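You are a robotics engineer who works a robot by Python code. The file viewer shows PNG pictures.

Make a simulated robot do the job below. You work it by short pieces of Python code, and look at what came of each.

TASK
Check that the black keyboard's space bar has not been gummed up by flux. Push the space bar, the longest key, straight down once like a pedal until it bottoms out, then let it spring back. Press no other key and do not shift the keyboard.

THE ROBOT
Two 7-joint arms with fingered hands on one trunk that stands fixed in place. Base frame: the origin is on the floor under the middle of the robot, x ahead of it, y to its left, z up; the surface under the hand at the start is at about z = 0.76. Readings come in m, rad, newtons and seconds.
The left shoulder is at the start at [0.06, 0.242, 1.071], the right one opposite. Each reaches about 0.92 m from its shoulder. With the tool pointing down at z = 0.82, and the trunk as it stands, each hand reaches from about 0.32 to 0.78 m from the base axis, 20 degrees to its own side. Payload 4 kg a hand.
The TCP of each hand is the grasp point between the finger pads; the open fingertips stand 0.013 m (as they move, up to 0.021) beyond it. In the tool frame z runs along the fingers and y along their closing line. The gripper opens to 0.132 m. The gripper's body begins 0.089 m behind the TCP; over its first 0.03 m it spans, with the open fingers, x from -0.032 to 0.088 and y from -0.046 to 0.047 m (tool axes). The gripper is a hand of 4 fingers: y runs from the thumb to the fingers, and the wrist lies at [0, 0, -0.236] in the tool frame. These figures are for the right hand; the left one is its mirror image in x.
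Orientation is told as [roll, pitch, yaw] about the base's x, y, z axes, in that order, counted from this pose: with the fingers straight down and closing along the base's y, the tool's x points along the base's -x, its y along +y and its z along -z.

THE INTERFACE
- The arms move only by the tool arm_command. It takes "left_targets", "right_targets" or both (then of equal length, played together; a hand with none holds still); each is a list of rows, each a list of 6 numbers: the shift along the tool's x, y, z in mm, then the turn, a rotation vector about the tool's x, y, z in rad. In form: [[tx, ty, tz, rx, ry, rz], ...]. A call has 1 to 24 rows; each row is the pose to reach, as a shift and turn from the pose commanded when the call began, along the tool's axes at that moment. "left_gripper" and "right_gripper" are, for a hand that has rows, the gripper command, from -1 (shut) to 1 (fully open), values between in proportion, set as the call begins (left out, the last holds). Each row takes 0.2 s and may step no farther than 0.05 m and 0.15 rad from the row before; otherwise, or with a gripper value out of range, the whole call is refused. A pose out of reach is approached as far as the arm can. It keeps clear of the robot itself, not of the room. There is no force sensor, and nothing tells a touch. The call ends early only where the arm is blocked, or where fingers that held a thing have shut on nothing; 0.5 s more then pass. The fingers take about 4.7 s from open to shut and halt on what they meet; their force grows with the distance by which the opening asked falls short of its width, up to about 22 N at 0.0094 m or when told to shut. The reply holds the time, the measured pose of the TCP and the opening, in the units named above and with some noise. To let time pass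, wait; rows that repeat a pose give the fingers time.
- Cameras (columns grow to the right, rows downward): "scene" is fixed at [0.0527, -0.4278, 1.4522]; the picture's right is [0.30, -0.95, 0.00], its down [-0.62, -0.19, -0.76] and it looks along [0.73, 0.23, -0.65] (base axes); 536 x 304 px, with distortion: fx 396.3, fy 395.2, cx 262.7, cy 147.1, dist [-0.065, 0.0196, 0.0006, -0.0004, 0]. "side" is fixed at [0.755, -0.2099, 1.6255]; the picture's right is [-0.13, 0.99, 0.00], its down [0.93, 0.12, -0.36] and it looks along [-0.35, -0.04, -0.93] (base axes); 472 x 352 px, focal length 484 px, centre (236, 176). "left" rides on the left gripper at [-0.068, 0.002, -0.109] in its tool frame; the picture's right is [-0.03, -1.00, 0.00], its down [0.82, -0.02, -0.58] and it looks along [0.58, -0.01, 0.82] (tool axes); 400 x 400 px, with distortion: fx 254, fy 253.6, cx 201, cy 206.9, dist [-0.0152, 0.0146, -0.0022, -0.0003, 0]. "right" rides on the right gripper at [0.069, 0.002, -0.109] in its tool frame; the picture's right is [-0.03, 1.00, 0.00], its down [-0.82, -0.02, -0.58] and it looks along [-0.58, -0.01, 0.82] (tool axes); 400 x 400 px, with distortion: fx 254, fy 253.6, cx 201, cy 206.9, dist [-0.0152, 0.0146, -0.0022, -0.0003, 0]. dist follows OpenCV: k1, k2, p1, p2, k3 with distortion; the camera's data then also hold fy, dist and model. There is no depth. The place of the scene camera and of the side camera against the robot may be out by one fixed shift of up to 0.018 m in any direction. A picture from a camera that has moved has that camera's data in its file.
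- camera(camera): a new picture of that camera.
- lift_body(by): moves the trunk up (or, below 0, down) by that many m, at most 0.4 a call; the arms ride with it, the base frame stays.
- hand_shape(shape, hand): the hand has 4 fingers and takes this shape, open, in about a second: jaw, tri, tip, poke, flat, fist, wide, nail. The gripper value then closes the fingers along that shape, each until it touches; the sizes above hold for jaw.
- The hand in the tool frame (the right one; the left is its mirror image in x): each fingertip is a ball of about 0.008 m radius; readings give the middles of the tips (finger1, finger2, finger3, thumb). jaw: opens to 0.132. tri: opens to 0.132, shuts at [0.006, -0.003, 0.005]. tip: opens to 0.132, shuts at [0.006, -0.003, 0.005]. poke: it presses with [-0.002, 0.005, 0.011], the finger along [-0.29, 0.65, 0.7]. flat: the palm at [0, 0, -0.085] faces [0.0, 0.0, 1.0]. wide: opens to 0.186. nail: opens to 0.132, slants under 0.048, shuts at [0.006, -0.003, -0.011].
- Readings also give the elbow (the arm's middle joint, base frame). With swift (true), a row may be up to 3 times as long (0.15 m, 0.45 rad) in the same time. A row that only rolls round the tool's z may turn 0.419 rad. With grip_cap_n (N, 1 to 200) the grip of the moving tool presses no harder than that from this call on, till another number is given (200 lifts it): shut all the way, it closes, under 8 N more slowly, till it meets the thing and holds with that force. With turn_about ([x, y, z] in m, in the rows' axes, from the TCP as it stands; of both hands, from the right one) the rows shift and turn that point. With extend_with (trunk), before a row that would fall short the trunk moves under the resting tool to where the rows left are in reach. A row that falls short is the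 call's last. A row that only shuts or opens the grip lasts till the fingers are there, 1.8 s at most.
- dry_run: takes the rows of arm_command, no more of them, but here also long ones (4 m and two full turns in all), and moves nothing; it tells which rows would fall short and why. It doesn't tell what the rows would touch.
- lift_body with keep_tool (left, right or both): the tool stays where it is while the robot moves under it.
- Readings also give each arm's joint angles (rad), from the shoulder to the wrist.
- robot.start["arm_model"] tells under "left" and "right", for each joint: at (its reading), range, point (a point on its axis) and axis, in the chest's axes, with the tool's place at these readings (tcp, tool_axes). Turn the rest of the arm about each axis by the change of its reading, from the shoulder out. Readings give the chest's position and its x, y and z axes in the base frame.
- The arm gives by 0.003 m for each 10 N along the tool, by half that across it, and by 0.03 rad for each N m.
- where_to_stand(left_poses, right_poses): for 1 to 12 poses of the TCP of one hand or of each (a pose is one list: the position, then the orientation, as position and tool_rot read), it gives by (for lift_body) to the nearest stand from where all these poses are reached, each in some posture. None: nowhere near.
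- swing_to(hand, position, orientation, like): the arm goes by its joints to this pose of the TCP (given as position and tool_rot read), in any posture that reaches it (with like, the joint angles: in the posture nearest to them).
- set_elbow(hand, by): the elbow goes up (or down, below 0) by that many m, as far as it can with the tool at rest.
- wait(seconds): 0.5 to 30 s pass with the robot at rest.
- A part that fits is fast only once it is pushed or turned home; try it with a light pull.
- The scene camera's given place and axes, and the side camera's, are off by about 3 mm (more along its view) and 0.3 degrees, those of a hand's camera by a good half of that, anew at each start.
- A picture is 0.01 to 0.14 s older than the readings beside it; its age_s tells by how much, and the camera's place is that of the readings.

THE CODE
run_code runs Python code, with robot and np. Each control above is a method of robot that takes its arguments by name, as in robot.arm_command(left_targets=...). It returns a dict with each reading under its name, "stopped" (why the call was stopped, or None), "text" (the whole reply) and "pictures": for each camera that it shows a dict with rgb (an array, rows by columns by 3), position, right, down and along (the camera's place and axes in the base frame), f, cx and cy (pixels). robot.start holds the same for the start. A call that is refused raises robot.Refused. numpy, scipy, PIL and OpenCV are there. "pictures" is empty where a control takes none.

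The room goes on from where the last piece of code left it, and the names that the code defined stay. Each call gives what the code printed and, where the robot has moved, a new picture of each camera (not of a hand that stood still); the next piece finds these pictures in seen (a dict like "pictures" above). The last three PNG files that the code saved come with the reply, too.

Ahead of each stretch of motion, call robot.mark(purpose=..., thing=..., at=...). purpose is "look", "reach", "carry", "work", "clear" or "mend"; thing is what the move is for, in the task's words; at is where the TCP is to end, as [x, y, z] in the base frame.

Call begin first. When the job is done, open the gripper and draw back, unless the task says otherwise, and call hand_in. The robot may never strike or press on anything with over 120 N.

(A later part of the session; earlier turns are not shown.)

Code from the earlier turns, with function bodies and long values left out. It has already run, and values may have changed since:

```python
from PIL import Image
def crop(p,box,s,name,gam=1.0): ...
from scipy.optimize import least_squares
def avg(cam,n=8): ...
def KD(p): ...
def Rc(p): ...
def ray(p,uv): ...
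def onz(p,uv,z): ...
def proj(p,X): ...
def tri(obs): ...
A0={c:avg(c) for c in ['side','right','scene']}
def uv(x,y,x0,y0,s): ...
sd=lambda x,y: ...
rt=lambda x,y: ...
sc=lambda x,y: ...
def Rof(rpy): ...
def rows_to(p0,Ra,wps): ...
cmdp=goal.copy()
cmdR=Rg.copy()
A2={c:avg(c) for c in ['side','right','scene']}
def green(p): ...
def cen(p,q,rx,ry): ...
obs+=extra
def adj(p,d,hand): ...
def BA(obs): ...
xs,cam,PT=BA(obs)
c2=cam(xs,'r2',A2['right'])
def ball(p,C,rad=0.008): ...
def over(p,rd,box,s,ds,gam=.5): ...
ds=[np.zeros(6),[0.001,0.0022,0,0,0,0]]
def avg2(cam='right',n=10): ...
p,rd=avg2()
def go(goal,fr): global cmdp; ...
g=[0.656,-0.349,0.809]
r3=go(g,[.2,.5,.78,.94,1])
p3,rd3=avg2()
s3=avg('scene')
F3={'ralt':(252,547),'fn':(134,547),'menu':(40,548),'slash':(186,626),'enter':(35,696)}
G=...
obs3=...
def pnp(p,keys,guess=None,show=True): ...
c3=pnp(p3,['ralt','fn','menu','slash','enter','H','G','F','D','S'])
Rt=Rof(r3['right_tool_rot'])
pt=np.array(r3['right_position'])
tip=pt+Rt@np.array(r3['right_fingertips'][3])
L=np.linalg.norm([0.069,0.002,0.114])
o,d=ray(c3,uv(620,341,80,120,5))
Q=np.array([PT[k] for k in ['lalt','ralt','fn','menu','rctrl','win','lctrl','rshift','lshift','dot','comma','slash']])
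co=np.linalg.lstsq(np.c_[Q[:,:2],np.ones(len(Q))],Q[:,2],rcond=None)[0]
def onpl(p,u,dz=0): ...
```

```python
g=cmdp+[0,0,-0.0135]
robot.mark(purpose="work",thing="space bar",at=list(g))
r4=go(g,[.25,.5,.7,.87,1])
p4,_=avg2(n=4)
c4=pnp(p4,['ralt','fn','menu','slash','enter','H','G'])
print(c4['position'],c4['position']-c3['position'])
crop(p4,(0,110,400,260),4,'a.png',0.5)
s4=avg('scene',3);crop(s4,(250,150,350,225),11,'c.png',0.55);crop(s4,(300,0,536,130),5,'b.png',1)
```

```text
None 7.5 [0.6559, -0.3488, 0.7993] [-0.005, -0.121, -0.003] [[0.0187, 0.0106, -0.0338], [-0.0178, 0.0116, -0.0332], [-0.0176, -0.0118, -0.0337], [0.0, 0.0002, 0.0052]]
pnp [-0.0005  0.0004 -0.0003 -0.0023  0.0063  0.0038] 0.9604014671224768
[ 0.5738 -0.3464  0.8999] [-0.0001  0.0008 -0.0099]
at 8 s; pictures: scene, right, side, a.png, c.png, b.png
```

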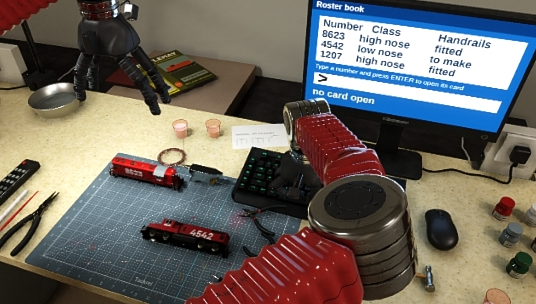

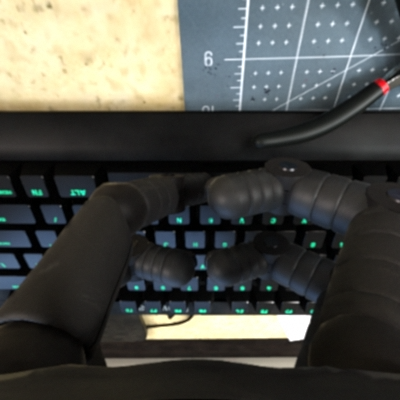

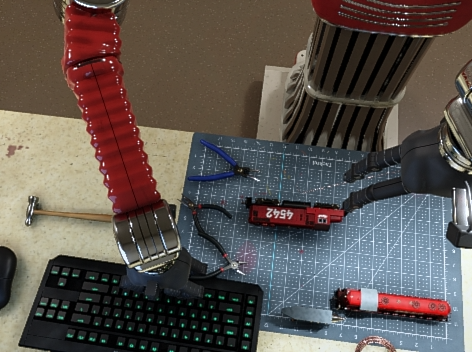

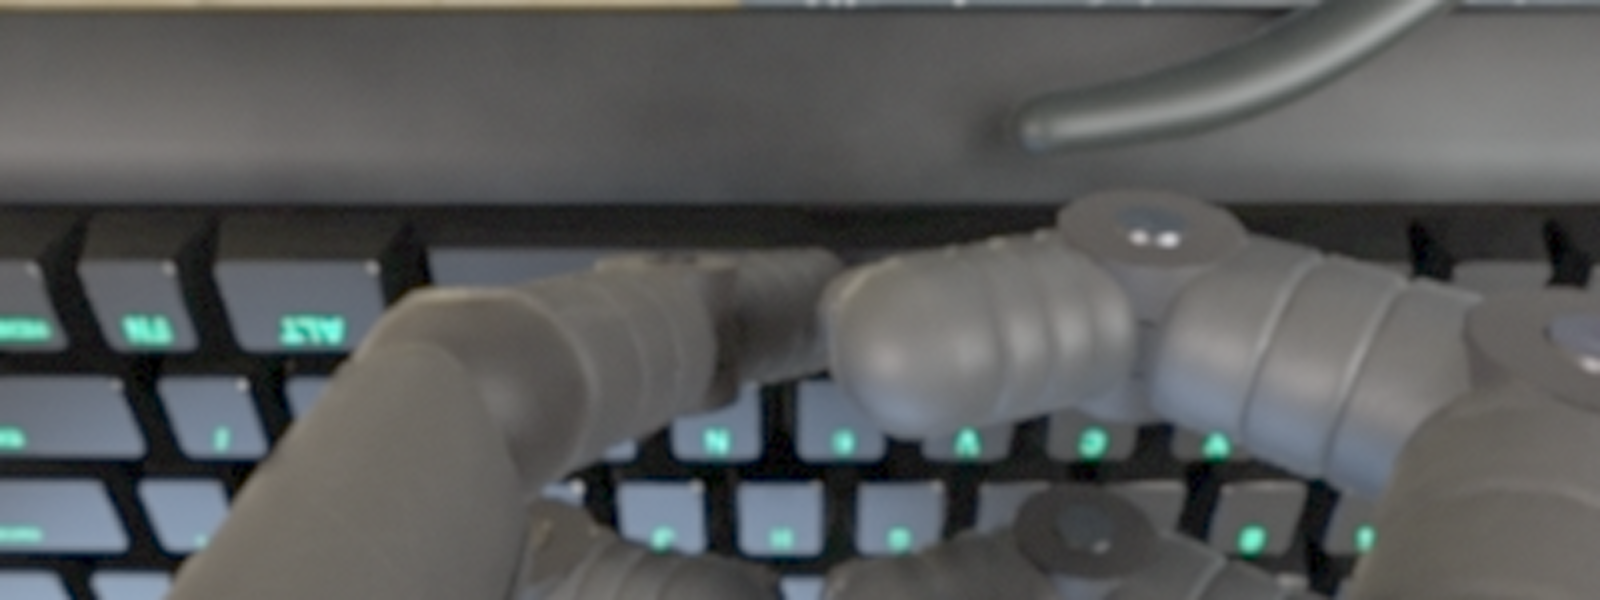

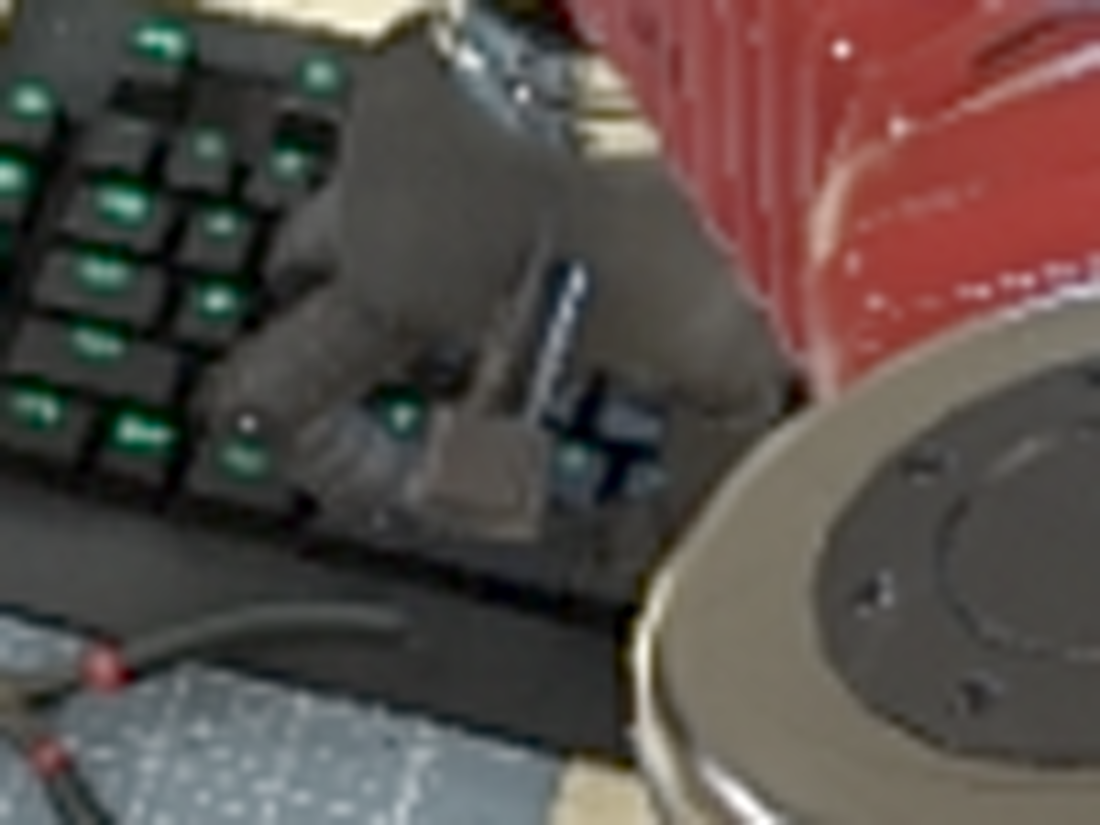

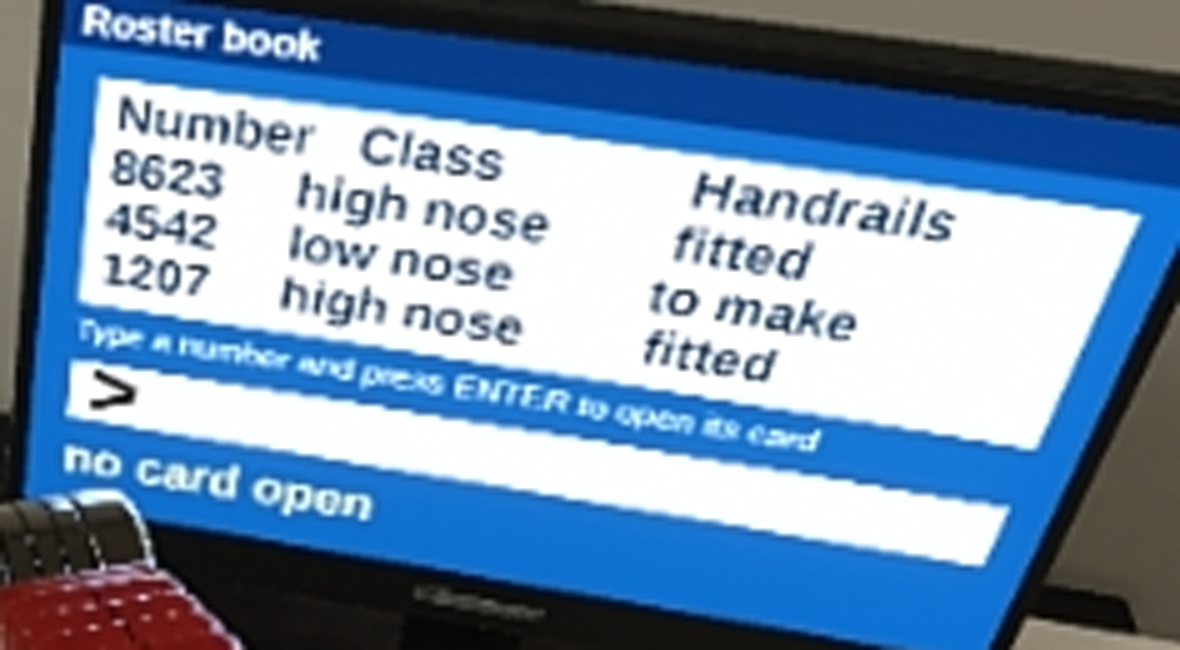

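```python
def edge(p,x0,x1,y0,y1):
    pr=p['rgb'][y0:y1,x0:x1].mean((1,2)); d=np.diff(pr); i=d.argmax(); lo=max(i-2,0); w=np.clip(d[lo:i+3],0,None)
    return y0+.5+(np.arange(lo,lo+len(w))*w).sum()/w.sum()
eb,ea=edge(p4,111,124,167,178),edge(p4,62,88,170,181)
print('before',edge(p3,113,126,160,171),edge(p3,68,92,160,171),'now',eb,ea)
n=np.array([-co[0],-co[1],1]);n/=np.linalg.norm(n)
X=onpl(c4,(117,ea))
for t in (0,.002,.003,.0035,.004,.005): print(t,proj(c4,X-n*t)[0],proj(c4,X-np.array([0,0,t]))[0])
X=onpl(c3,uv(329,497,0,0,3))
for t in (0,.002,.003,.0035,.004,.005): print('corner',t,(proj(c4,X-n*t)[0]-[0,110]+.5)*4,(proj(c4,X-np.array([0,0,t]))[0]-[0,110]+.5)*4)
crop(p4,(50,150,150,205),12,'a.png',0.5)
```

```text
before 165.46620169798106 165.55896874812294 now 172.0539550070439 175.1948907766769
0 [117.0263 175.1821] [117.0263 175.1821]
0.002 [118.0974 173.607 ] [117.9635 173.0517]
0.003 [118.6231 172.8338] [118.4246 172.0037]
0.0035 [118.8836 172.4508] [118.6533 171.4839]
0.004 [119.1425 172.0701] [118.8807 170.9669]
0.005 [119.6556 171.3156] [119.3321 169.9411]
corner 0 [421.0253 264.8023] [421.0253 264.8023]
corner 0.002 [425.9021 258.4898] [425.2948 256.2764]
corner 0.003 [428.2961 255.3913] [427.3954 252.0821]
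corner 0.0035 [429.4822 253.8562] [428.4374 250.0018]
corner 0.004 [430.6611 252.3304] [429.4738 247.9326]
corner 0.005 [432.9977 249.3063] [431.5302 243.8271]
at 8 s; pictures: a.png
```

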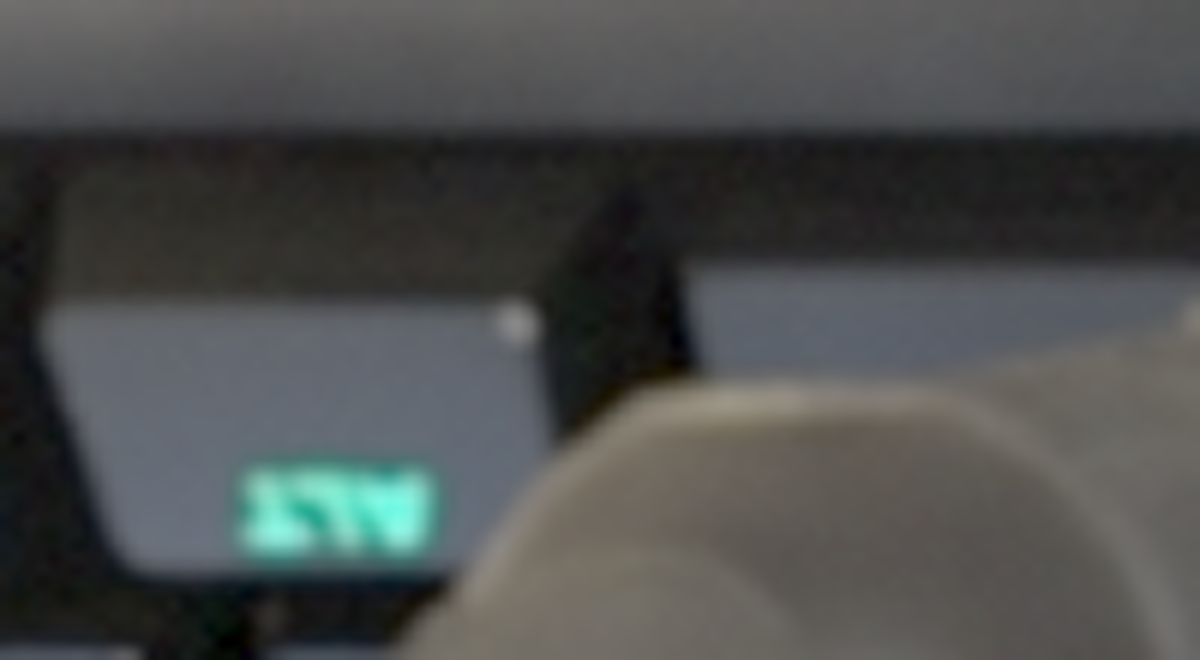

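```python
offs=[(0,0,.005),(0,0,.016),(0,0,.036),(-.008,-.003,.062),(-.024,-.009,.088),(-.042,-.016,.107),(-.055,-.021,.118),(-.06,-.023,.122)]
g=cmdp+offs[-1]
robot.mark(purpose="clear",thing="space bar",at=list(g))
r5=robot.arm_command(right_targets=rows_to(cmdp,cmdR,[(cmdp+np.array(o),cmdR) for o in offs]))
cmdp=g
print(r5['text'])
p5,_=avg2();s5=avg('side');sc5=avg('scene')
crop(p5,(0,0,400,400),3,'a.png',0.6)
both=np.vstack([A0['side']['rgb'][240:352,10:280],s5['rgb'][240:352,10:280]])
crop(both,(0,0,270,224),5,'b.png',0.55)
for k,c,p,u in obs:
    if c=='side' and k!='red': print(k,np.round(cen(s5,u,5,3)-u,2))
```

```text
t: 9.7
left_position: [0.5523, -0.0317, 1.0726]
left_tool_rot: [0.002, 0.001, 0.0]
left_width: 0.132
left_shape: jaw
left_fingertips: [[-0.018, 0.0737, 0.0052], [0.0186, 0.0735, 0.0043], [0.0177, -0.0737, 0.005], [-0.0181, -0.0741, 0.0056]]
left_joint angles: [1.979, 0.028, -1.21, 1.103, -1.497, 2.009, -0.431]
left_elbow: [0.3986, 0.2238, 1.1688]
right_position: [0.5969, -0.3731, 0.9186]
right_tool_rot: [-0.005, -0.121, -0.001]
right_width: 0.0
right_shape: poke
right_fingertips: [[0.0187, 0.0106, -0.0338], [-0.0178, 0.0116, -0.0332], [-0.0176, -0.0118, -0.0337], [0.0002, 0.0, 0.006]]
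right_joint angles: [2.234, 0.93, -2.077, 1.545, -1.337, 1.395, 2.107]
right_elbow: [0.2715, -0.5115, 1.1694]
right joints allow a turn about the tool's z of: [0.873, -5.061]
trunk travel left (down, up): [-0.3, 0.456]
chest position: [0.0416, -0.0001, 1.072]
chest axes: [[0.9879, 0.0, -0.1553], [0.0, 1.0, 0.0001], [0.1553, -0.0001, 0.9879]]
lalt [0.01 0.02]
ralt [0.05 0.03]
fn [ 0.06 -0.09]
menu [0.   0.01]
rctrl [-0.01  0.01]
win [0.02 0.03]
lctrl [-0.    0.03]
rshift [0. 0.]
lshift [-0.02  0.03]
dot [-0.  0.]
comma [0.05 0.12]
slash [-0.02  0.03]
enter [0.01 0.  ]
back [-0.02  0.01]
at 10 s; pictures: scene, right, side, a.png, b.png
```

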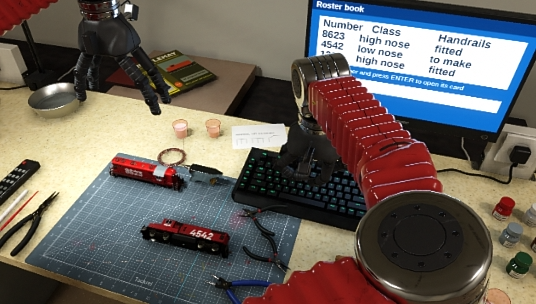

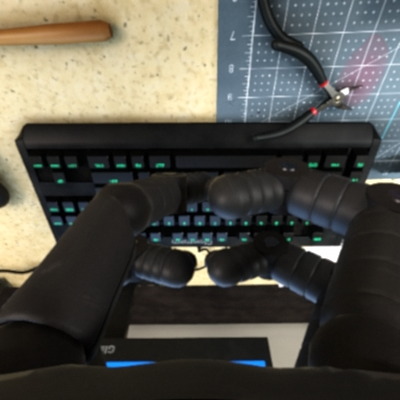

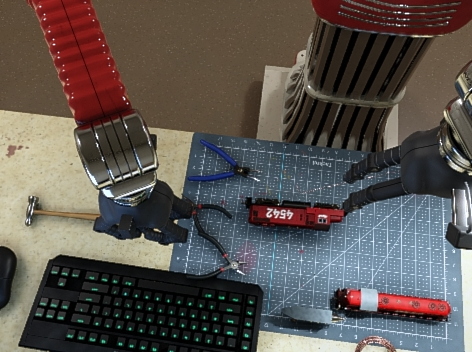

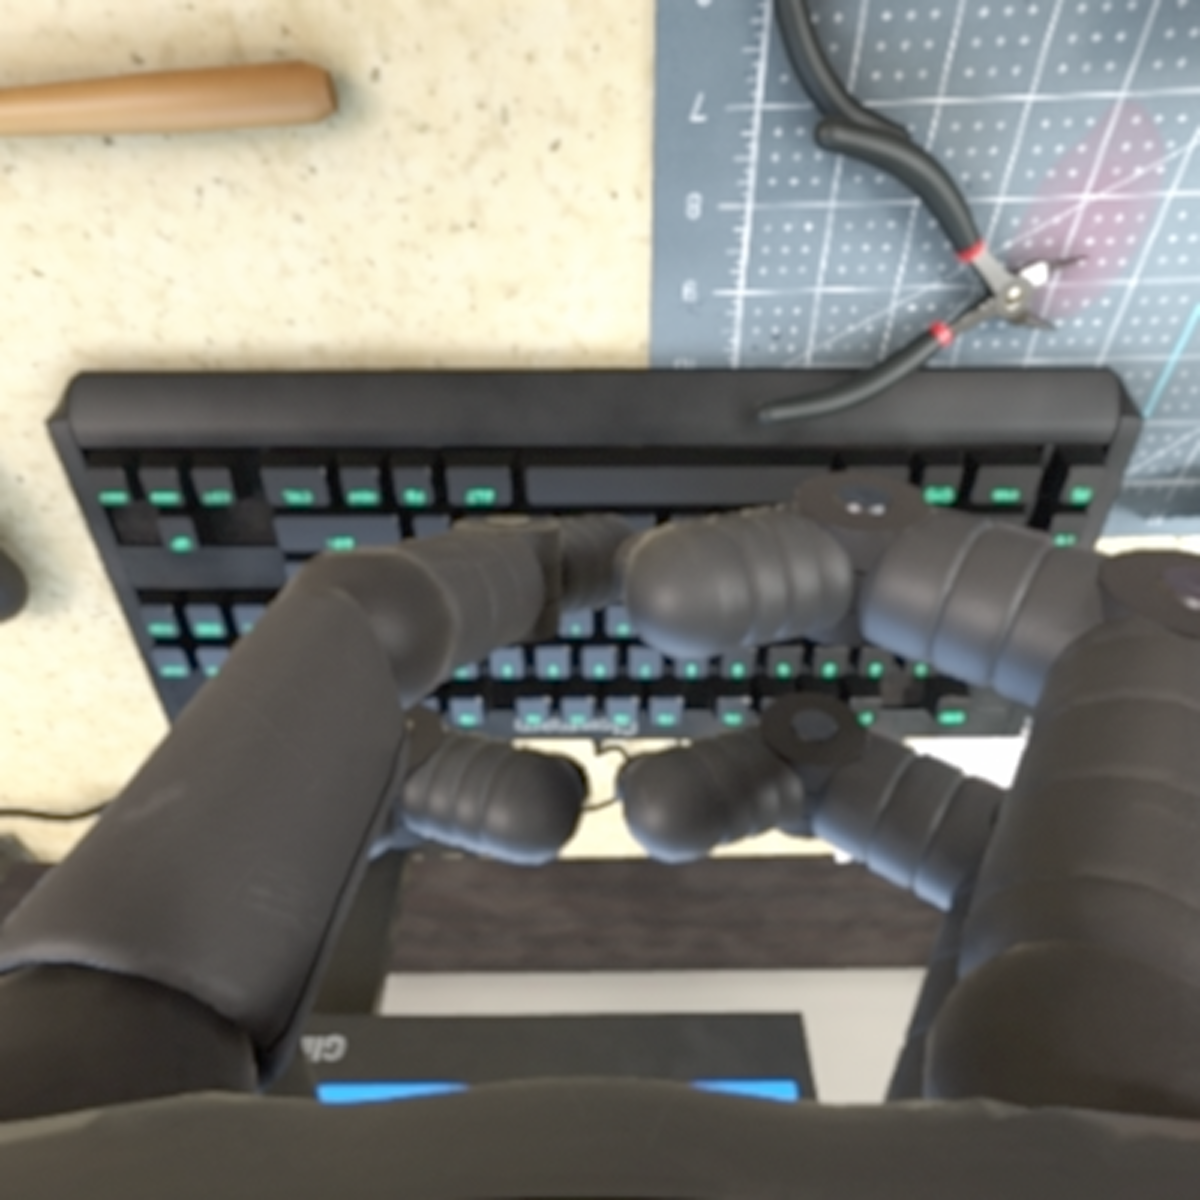

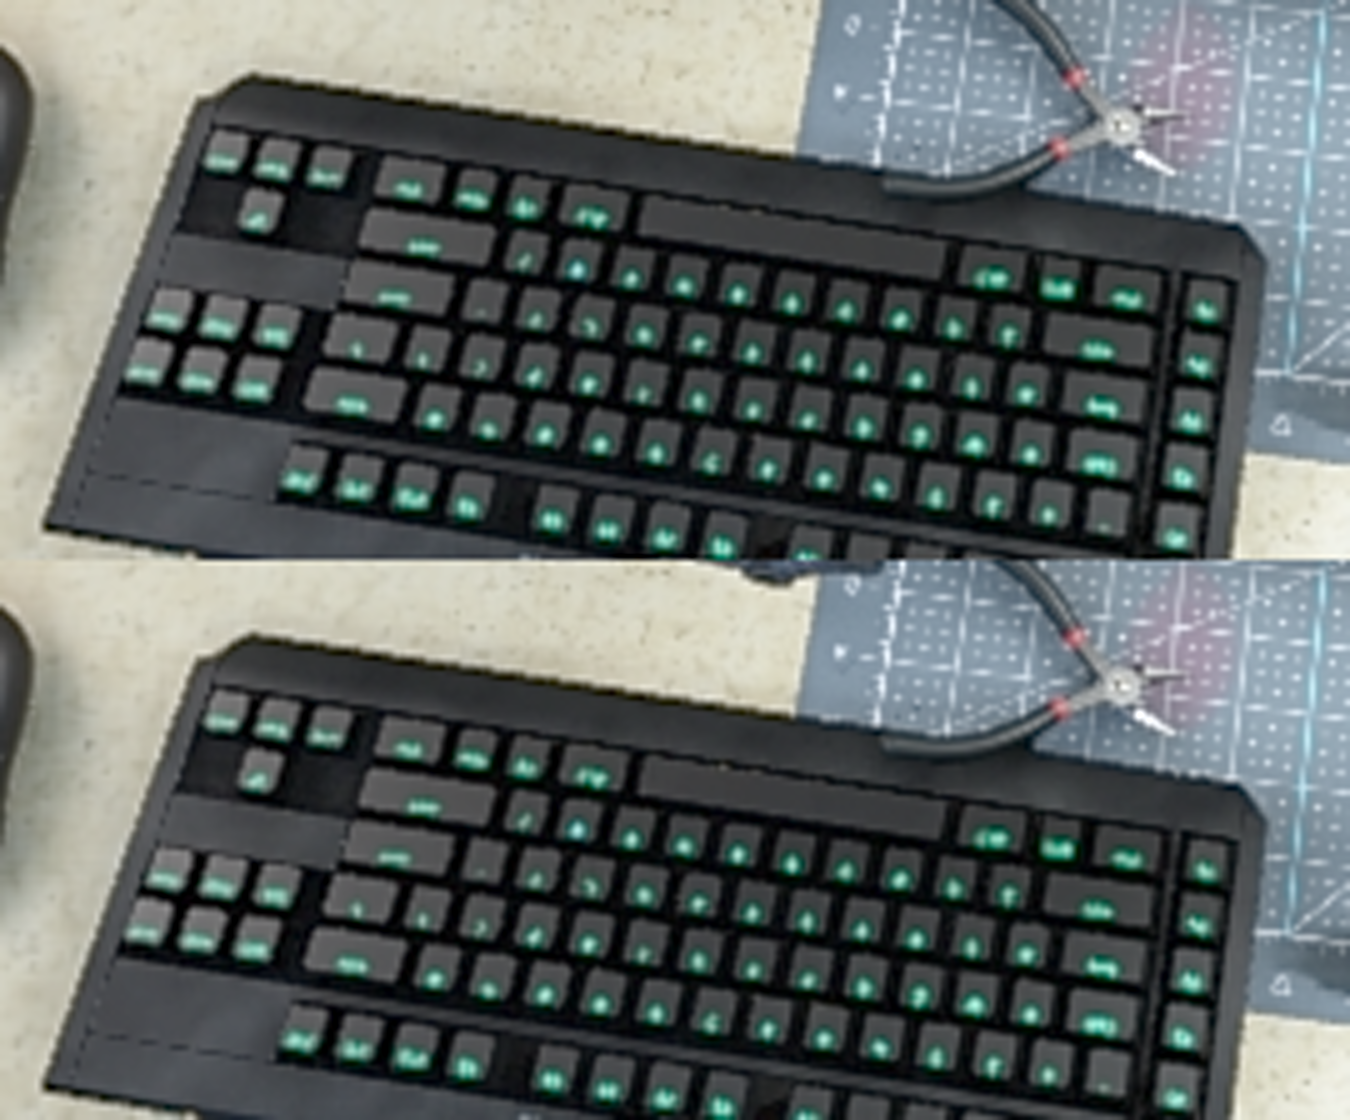

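```python
print('bar / alt front edge rows',edge(p5,178,200,150,161),edge(p5,151,166,150,161))
robot.mark(purpose="clear",thing="space bar",at=list(cmdp))
r6=robot.hand_shape(shape="jaw",hand="right")
print(r6['stopped'],r6['right_position'],r6['right_width'])
```

```text
bar / alt front edge rows 155.49726762469567 155.52775853140312
None [0.5969, -0.373, 0.9183] 0.127
at 11 s; pictures: scene, right, side
```

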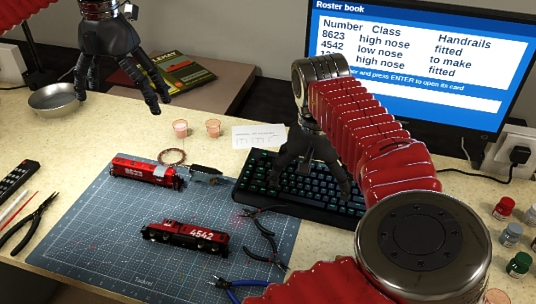

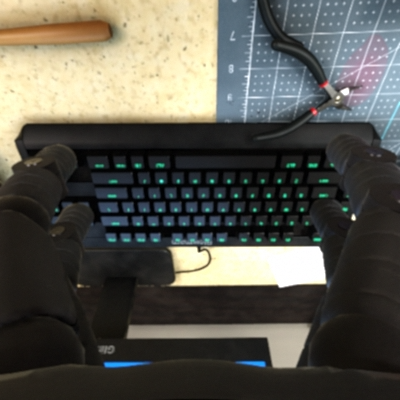

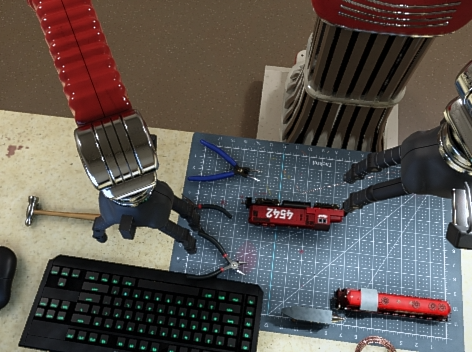

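Request:
hand_in()

```text
Handed in.
```

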